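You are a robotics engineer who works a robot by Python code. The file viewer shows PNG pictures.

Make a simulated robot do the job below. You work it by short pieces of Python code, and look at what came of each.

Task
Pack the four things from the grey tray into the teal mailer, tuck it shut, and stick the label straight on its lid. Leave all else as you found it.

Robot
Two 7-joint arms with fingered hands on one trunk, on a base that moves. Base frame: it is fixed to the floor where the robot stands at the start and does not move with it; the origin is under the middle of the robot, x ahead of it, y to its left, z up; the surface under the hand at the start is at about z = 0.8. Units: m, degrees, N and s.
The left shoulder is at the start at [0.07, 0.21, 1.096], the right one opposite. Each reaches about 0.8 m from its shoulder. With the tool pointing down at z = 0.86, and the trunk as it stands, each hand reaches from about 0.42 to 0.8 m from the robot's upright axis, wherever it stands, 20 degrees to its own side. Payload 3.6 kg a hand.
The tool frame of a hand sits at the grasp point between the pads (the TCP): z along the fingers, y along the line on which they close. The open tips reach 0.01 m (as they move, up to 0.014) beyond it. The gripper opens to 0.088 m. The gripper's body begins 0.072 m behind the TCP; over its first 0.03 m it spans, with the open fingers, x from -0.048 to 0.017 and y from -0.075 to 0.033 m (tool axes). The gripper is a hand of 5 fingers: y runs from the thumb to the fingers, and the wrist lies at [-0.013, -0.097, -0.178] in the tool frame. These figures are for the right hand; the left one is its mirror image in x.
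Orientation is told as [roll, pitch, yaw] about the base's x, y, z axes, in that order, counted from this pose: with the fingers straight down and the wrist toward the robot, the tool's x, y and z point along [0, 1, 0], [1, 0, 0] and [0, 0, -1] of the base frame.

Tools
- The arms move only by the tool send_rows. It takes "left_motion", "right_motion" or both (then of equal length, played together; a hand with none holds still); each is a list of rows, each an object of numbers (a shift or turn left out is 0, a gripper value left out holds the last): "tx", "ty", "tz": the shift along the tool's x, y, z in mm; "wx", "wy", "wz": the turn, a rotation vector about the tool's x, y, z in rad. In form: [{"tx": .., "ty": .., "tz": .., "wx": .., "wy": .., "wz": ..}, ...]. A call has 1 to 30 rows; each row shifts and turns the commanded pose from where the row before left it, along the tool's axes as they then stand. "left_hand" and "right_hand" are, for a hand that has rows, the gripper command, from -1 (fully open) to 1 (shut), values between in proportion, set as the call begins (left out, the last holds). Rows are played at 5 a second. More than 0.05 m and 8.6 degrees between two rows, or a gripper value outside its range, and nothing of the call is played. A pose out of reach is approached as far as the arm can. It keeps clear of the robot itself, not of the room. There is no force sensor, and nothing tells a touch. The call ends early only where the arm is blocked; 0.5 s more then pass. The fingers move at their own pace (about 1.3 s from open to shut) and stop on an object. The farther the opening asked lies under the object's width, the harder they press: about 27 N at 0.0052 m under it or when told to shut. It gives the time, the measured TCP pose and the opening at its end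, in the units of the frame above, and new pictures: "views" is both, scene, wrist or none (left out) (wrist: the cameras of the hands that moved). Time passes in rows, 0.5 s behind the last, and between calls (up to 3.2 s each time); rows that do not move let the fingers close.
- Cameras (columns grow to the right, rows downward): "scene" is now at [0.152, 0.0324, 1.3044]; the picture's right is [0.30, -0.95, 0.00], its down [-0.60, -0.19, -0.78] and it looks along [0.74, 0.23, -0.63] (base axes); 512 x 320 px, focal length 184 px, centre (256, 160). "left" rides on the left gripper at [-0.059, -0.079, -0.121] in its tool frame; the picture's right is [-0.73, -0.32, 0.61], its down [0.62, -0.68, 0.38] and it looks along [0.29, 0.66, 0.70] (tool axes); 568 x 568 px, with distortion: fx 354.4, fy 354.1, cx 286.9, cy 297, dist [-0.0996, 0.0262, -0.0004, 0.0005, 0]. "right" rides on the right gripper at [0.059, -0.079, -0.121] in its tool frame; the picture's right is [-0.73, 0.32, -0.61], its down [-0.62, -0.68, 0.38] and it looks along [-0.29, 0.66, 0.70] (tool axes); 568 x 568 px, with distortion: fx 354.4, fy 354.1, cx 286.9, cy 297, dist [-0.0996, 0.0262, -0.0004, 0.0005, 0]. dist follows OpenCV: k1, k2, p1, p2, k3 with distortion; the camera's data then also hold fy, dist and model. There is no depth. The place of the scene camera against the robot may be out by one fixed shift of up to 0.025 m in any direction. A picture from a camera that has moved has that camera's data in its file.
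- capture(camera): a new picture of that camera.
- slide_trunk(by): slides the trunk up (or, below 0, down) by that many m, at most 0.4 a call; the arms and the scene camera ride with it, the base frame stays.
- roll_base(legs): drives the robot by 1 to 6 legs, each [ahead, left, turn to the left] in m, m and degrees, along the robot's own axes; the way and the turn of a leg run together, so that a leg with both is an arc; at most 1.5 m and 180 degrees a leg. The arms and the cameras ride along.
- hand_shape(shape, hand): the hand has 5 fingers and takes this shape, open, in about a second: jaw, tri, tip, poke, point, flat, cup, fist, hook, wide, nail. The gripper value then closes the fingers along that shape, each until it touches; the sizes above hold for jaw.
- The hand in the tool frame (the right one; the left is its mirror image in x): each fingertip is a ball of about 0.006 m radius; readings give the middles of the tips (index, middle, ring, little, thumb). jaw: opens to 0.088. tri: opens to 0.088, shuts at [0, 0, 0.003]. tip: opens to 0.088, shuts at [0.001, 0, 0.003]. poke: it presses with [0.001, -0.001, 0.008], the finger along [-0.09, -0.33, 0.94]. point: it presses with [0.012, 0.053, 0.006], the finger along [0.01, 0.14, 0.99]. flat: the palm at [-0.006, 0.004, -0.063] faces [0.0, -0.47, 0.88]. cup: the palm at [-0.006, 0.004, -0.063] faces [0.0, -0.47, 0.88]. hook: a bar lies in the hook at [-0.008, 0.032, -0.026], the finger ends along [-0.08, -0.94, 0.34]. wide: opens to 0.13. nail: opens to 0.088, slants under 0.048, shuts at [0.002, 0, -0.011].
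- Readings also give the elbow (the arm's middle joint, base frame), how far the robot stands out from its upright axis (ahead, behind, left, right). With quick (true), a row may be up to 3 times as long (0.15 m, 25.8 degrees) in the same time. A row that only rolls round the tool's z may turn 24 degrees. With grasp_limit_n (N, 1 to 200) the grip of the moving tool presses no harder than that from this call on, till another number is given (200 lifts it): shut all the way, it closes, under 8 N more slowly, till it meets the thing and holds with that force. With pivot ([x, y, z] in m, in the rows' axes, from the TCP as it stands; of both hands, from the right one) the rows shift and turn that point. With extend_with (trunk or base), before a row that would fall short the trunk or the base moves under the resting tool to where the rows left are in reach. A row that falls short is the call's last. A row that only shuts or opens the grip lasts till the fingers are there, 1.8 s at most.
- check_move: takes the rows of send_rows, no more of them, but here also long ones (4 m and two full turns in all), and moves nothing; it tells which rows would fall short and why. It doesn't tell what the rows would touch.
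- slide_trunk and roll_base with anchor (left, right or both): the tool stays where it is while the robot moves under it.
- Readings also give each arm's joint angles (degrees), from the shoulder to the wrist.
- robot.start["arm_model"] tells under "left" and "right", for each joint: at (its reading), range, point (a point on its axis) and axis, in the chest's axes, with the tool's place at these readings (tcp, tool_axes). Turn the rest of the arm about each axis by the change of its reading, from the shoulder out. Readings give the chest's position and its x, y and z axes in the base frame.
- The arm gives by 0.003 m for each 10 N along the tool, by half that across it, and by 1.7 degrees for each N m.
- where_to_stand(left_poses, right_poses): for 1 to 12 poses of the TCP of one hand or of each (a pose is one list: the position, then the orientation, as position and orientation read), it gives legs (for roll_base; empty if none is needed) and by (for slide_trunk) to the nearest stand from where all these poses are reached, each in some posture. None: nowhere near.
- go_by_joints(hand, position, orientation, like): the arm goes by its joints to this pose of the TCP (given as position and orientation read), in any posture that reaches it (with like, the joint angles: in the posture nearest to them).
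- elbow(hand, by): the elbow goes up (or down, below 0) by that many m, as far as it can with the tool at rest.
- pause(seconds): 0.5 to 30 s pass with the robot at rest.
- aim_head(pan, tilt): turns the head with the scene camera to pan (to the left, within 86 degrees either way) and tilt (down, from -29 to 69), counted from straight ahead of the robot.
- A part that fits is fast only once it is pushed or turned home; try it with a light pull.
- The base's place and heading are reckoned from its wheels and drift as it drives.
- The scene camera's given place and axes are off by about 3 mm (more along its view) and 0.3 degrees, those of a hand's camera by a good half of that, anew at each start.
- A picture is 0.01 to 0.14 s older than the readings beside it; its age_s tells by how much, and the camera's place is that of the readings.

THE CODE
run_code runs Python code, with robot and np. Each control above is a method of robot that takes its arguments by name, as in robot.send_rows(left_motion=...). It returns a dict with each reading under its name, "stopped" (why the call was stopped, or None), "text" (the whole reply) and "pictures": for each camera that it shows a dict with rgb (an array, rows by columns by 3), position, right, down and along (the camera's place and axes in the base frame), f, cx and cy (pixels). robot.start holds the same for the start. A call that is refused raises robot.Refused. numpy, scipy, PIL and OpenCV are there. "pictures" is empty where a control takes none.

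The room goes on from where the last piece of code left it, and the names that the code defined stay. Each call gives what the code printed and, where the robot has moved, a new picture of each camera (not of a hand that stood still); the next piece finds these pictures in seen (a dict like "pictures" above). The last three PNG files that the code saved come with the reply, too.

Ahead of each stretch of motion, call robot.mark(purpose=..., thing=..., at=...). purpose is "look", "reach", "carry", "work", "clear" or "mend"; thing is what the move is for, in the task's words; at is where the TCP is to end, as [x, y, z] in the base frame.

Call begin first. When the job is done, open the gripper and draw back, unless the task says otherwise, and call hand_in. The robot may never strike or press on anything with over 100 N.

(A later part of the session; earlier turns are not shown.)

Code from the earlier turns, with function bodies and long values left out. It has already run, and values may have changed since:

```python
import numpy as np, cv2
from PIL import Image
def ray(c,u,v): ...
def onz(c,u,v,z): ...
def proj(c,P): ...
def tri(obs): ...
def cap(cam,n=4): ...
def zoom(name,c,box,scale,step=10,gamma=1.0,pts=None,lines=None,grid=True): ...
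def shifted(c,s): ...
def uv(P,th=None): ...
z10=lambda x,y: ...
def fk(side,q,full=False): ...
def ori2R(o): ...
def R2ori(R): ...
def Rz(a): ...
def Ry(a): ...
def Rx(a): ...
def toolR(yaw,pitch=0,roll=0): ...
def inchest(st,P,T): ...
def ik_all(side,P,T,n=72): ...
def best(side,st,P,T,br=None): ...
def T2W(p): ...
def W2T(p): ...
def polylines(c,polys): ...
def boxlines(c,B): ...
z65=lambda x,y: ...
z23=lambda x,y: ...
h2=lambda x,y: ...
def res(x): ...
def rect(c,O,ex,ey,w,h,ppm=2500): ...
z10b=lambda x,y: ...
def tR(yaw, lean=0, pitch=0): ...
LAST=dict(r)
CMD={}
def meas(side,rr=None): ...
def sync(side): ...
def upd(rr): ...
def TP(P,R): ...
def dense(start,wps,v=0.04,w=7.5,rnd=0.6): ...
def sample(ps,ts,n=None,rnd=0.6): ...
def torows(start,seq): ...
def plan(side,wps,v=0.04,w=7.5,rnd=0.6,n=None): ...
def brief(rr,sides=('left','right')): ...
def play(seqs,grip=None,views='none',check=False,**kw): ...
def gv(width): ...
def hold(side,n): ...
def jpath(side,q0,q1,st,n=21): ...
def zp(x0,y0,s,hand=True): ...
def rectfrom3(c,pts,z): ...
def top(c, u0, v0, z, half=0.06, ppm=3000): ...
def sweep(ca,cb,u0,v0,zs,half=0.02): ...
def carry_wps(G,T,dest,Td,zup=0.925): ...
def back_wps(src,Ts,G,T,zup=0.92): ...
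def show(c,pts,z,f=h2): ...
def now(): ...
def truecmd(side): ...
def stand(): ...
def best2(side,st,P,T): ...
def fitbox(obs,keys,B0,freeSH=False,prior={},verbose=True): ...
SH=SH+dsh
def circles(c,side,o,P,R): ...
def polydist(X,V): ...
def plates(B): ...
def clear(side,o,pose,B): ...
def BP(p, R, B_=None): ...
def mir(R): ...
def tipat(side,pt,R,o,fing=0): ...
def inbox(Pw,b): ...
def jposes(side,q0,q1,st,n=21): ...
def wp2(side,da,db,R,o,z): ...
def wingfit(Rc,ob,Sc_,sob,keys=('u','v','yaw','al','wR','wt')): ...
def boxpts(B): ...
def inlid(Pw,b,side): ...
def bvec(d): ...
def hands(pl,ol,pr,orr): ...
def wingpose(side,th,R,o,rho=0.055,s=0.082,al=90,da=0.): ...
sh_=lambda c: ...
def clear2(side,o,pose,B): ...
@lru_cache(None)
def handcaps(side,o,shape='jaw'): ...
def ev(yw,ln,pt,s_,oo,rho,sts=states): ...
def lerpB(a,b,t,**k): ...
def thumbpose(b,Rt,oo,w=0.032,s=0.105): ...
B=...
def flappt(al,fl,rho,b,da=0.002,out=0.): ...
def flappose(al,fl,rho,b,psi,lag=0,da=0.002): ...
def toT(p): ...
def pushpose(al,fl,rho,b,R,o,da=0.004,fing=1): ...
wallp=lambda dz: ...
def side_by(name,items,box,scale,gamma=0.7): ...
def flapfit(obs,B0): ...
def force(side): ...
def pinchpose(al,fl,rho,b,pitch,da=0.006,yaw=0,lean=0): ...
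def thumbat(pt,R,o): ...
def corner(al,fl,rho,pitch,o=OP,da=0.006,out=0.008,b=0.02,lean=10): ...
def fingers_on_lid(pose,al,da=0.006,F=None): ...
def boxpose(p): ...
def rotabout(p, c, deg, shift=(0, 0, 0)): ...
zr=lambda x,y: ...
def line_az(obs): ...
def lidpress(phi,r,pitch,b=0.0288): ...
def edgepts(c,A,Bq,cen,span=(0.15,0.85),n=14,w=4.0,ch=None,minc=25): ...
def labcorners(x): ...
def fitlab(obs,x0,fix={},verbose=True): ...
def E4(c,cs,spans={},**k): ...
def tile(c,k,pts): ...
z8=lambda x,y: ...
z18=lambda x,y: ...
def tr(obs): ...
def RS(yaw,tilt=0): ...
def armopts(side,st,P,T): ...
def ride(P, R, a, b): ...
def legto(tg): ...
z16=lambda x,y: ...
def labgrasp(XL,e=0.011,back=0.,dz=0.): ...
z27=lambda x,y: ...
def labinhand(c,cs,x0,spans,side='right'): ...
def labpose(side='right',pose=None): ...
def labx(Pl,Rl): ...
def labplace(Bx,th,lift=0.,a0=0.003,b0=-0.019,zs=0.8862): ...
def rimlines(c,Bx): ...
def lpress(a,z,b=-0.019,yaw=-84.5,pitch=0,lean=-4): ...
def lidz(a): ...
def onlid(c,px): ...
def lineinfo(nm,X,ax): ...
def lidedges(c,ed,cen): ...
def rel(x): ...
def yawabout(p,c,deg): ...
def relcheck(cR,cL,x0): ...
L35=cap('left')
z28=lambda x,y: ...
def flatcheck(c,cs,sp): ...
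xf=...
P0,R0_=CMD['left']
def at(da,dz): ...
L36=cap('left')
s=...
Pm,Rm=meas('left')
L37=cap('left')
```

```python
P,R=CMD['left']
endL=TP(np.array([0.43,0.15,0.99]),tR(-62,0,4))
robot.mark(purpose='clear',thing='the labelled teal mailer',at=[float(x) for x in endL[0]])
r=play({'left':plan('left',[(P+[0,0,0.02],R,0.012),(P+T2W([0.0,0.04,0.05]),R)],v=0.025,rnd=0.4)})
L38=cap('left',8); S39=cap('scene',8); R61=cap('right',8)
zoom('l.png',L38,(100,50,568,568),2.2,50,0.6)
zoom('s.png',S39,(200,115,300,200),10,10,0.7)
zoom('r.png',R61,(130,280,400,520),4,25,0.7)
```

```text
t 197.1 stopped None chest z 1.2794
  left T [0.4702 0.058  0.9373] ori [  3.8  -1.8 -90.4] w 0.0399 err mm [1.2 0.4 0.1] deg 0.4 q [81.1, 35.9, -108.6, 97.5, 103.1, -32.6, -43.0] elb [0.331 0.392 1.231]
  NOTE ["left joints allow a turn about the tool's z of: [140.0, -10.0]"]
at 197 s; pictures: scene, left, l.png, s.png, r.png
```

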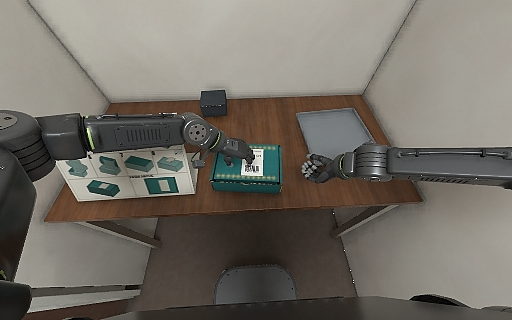

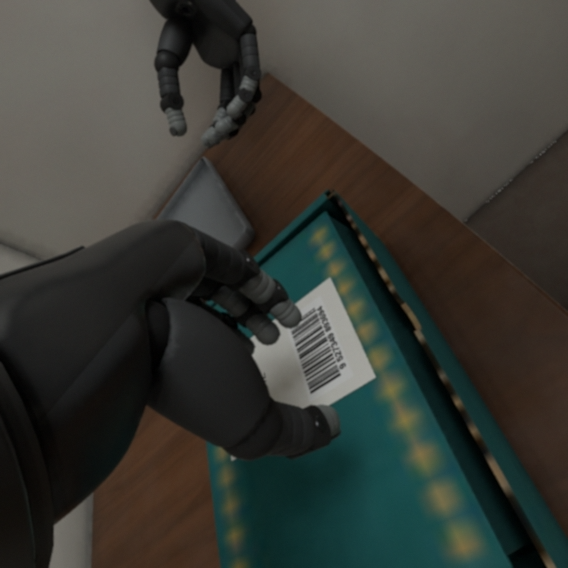

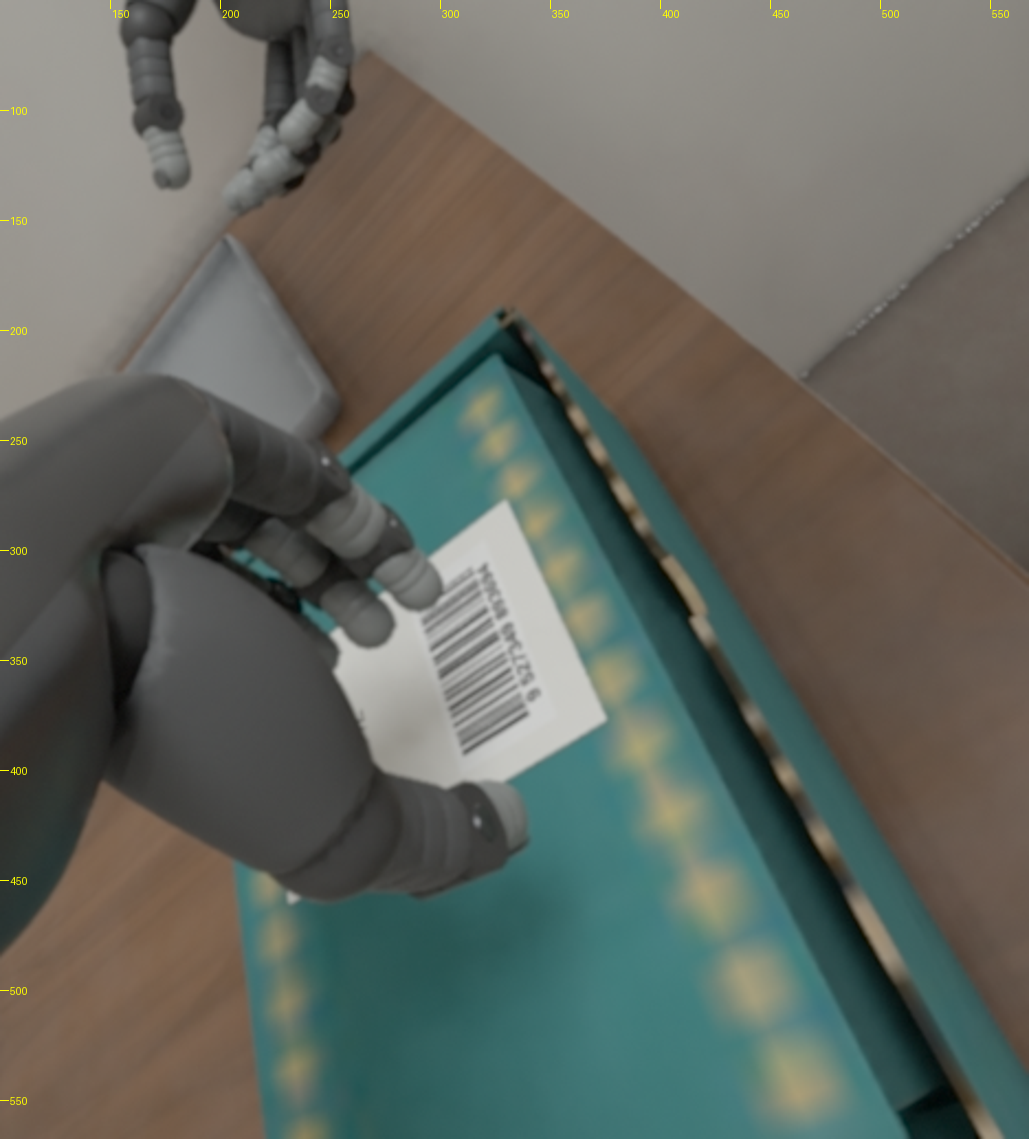

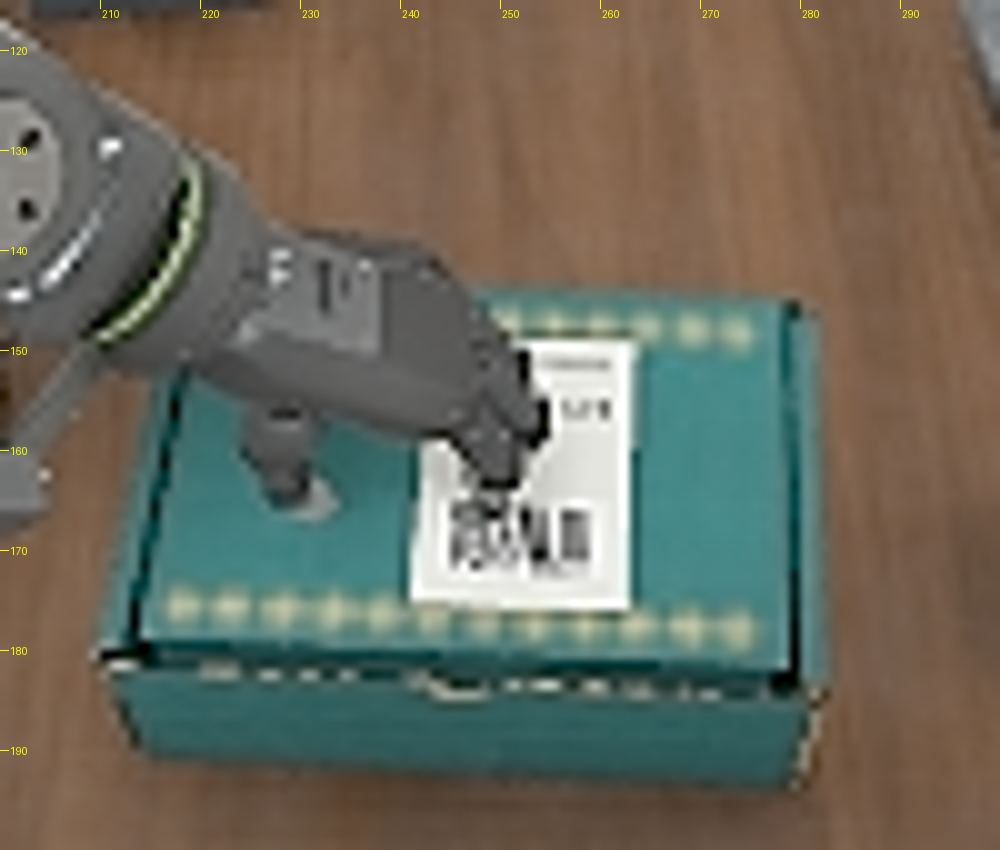

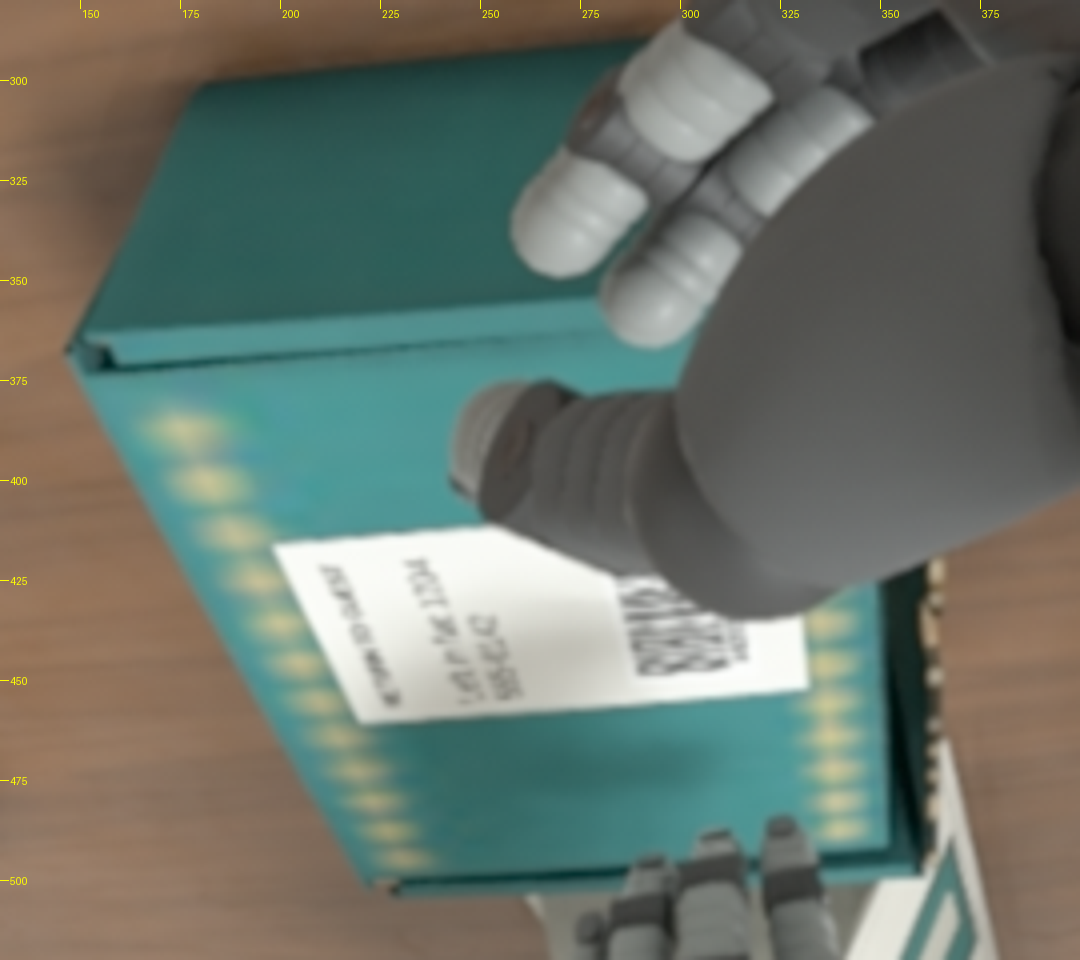

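```python
endL=TP(np.array([0.415,0.15,1.0]),tR(-70,0,4)); P,R=CMD['right']; endR=(P+T2W([0.0,-0.025,0.03]),R)
sl=plan('left',[endL],v=0.025,w=5); sr=plan('right',[endR],v=0.02,n=len(sl))
print(len(sl),min(clear('left',0.088,p,B)['sheet'] for p in sl))
rr=play({'left':sl,'right':sr},check=True)
if 'every row is in reach' in rr['text']:
    robot.mark(purpose='clear',thing='the labelled teal mailer',at=[float(x) for x in endL[0]])
    r=play({'left':sl,'right':sr},grip={'left':-1,'right':-1})
S40=cap('scene',8); L39=cap('left',6); R62=cap('right',6)
Sx=shifted(S40,SH)
t1=np.clip(top(Sx,B['u'],B['v'],0.886,0.16,3000),0,255).astype(np.uint8); t2=np.clip(top(L39,B['u'],B['v'],0.886,0.16,3000),0,255).astype(np.uint8)
Image.fromarray(np.concatenate([t1,t2],1)).save('a.png')
zoom('s.png',S40,(20,60,460,240),3,20,0.8)
```

```text
8 91
{'left': 8, 'right': 8} every row is in reach
left fingertips at the last pose, as now bent (base frame): [[0.379, 0.218, 0.998], [0.39, 0.225, 0.998], [0.402, 0.233, 1.001], [0.414, 0.239, 1.012], [0.354, 0.265, 0.996]]
right fingertips at the last pose, as now bent (base frame): [[0.489, -0.077, 0.979], [0.479, -0.067, 0.981], [0.467, -0.061, 0.984], [0.45, -0.059, 0.987], [0.493, -0.07, 1.006]]
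t 199.3 stopped None chest z 1.2825
  left T [0.4147 0.1486 0.999 ] ori [  0.   -4.4 -70. ] w 0.0849 err mm [-0.3 -1.4 -1. ] deg 0.4 q [90.8, 61.2, -113.9, 122.8, 85.4, -29.5, -11.6] elb [0.242 0.489 1.275]
  right T [ 0.4563 -0.1876  0.9939] ori [ -20.1   69.9 -165.5] w 0.0811 err mm [ 1.3 -2.6 -1.1] deg 0.3 q [89.7, 73.4, -119.8, 127.2, 55.9, -33.6, -143.8] elb [ 0.185 -0.475  1.268]
  NOTE ["left joints allow a turn about the tool's z of: [180.0, 0.0]", "right joints allow a turn about the tool's z of: [30.0, -110.0]"]
at 213 s; pictures: scene, right, left, a.png, s.png
```

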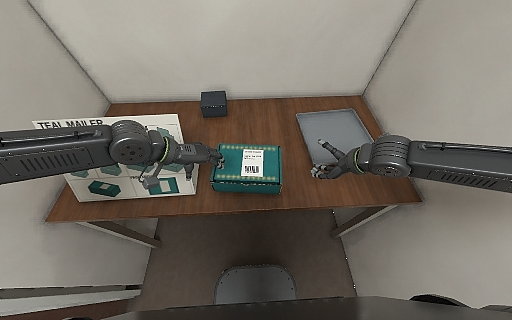

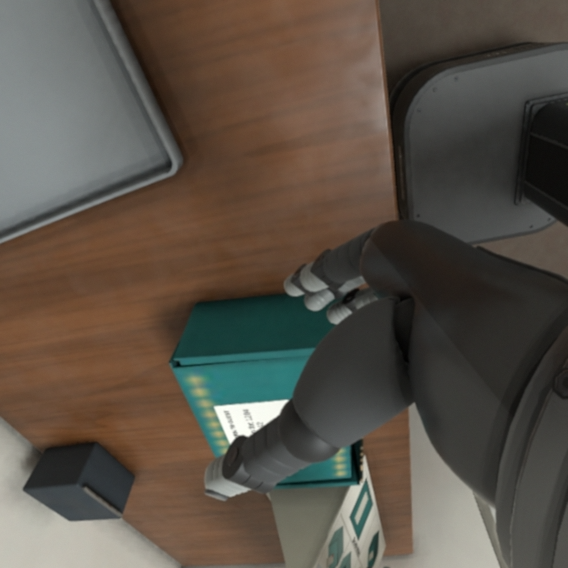

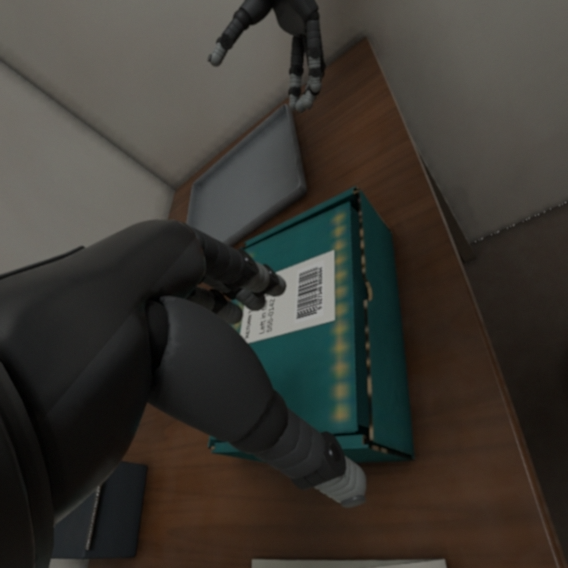

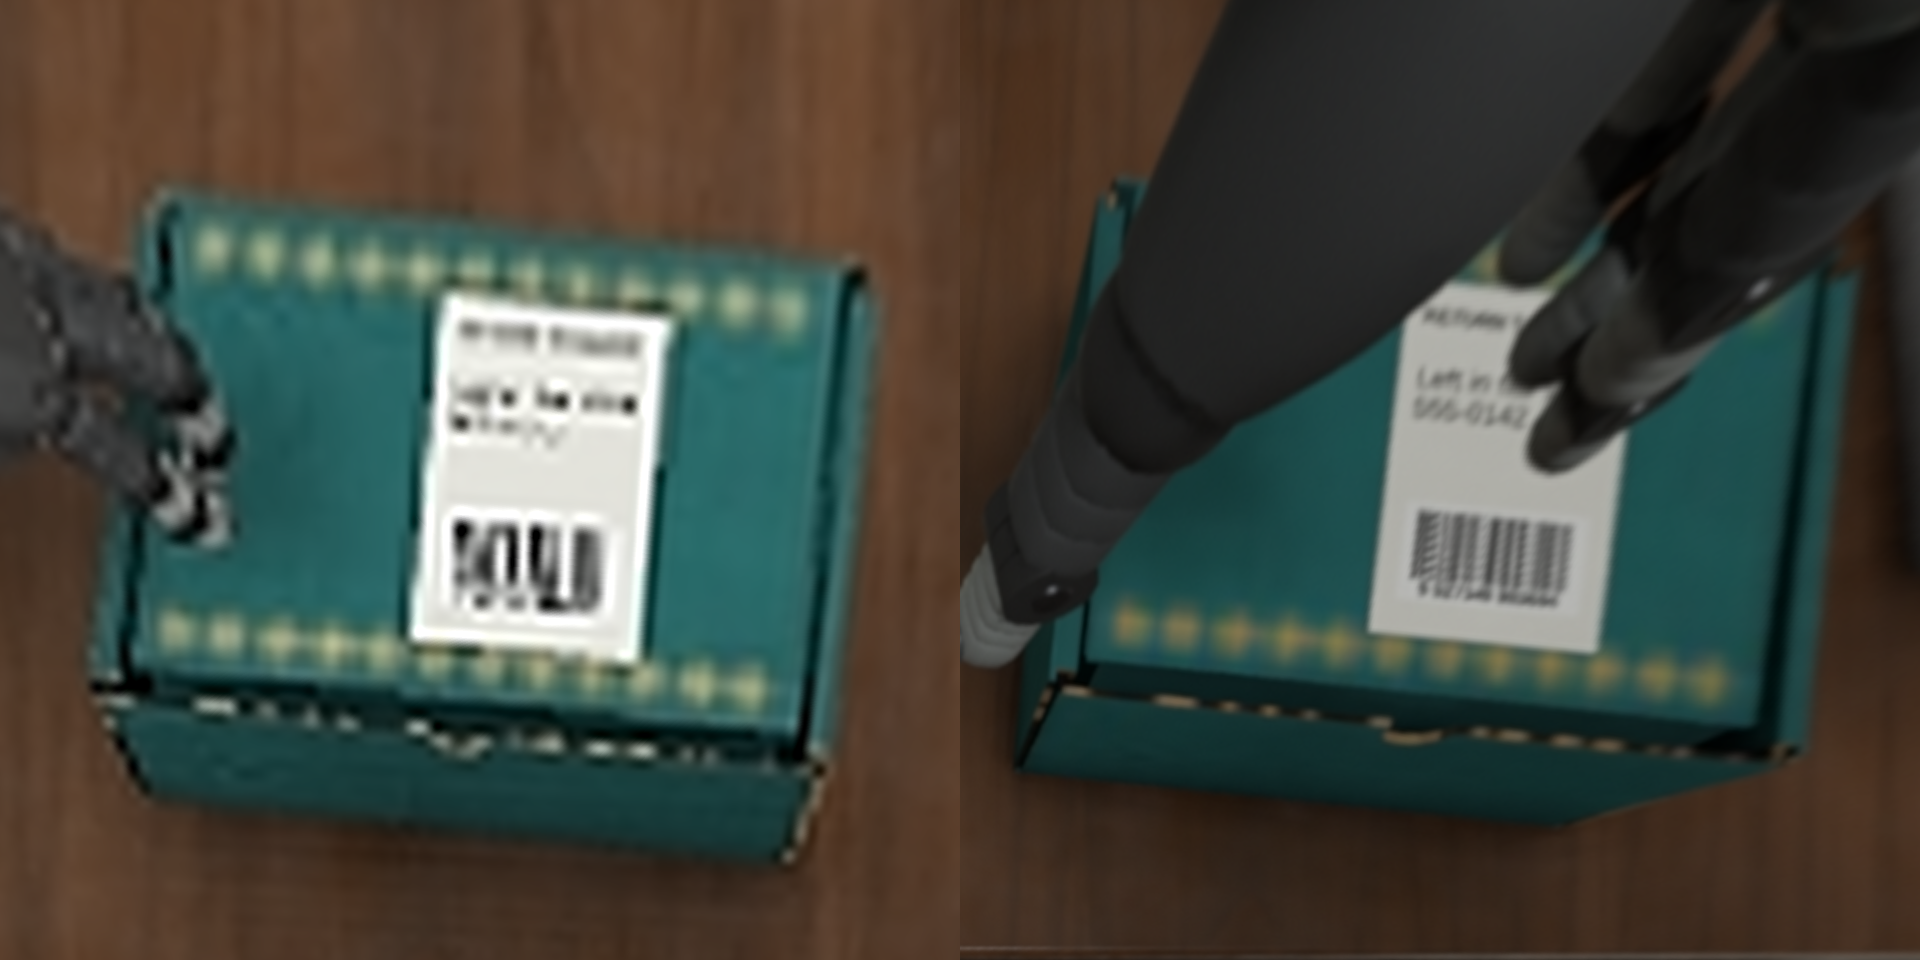

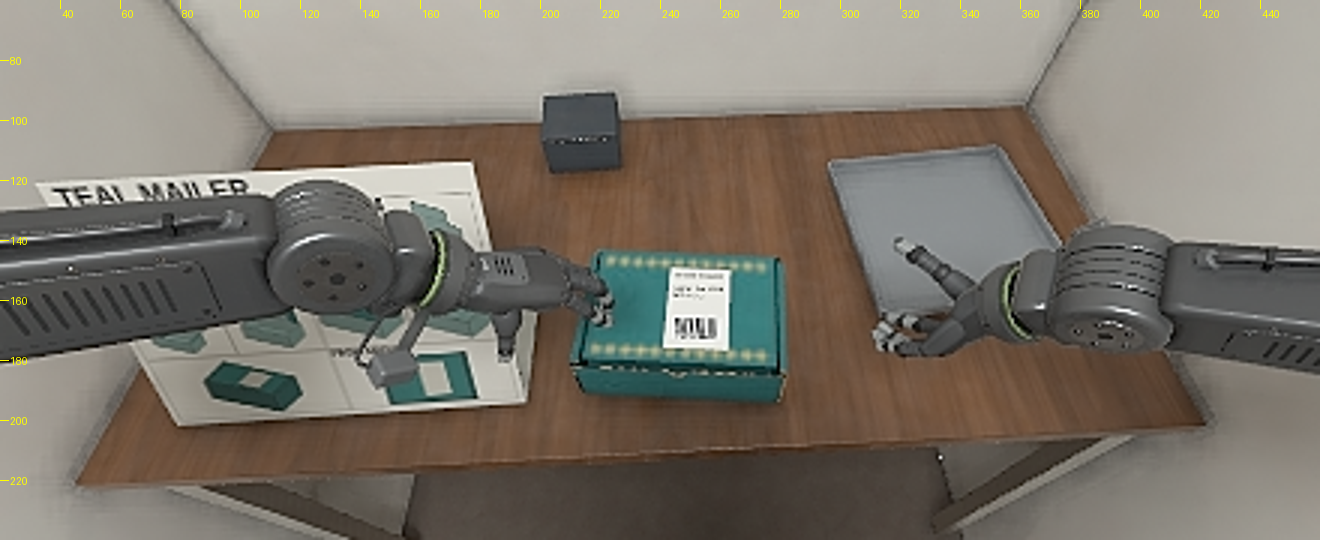

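Request:
hand_in()

```text
Handed in.
```

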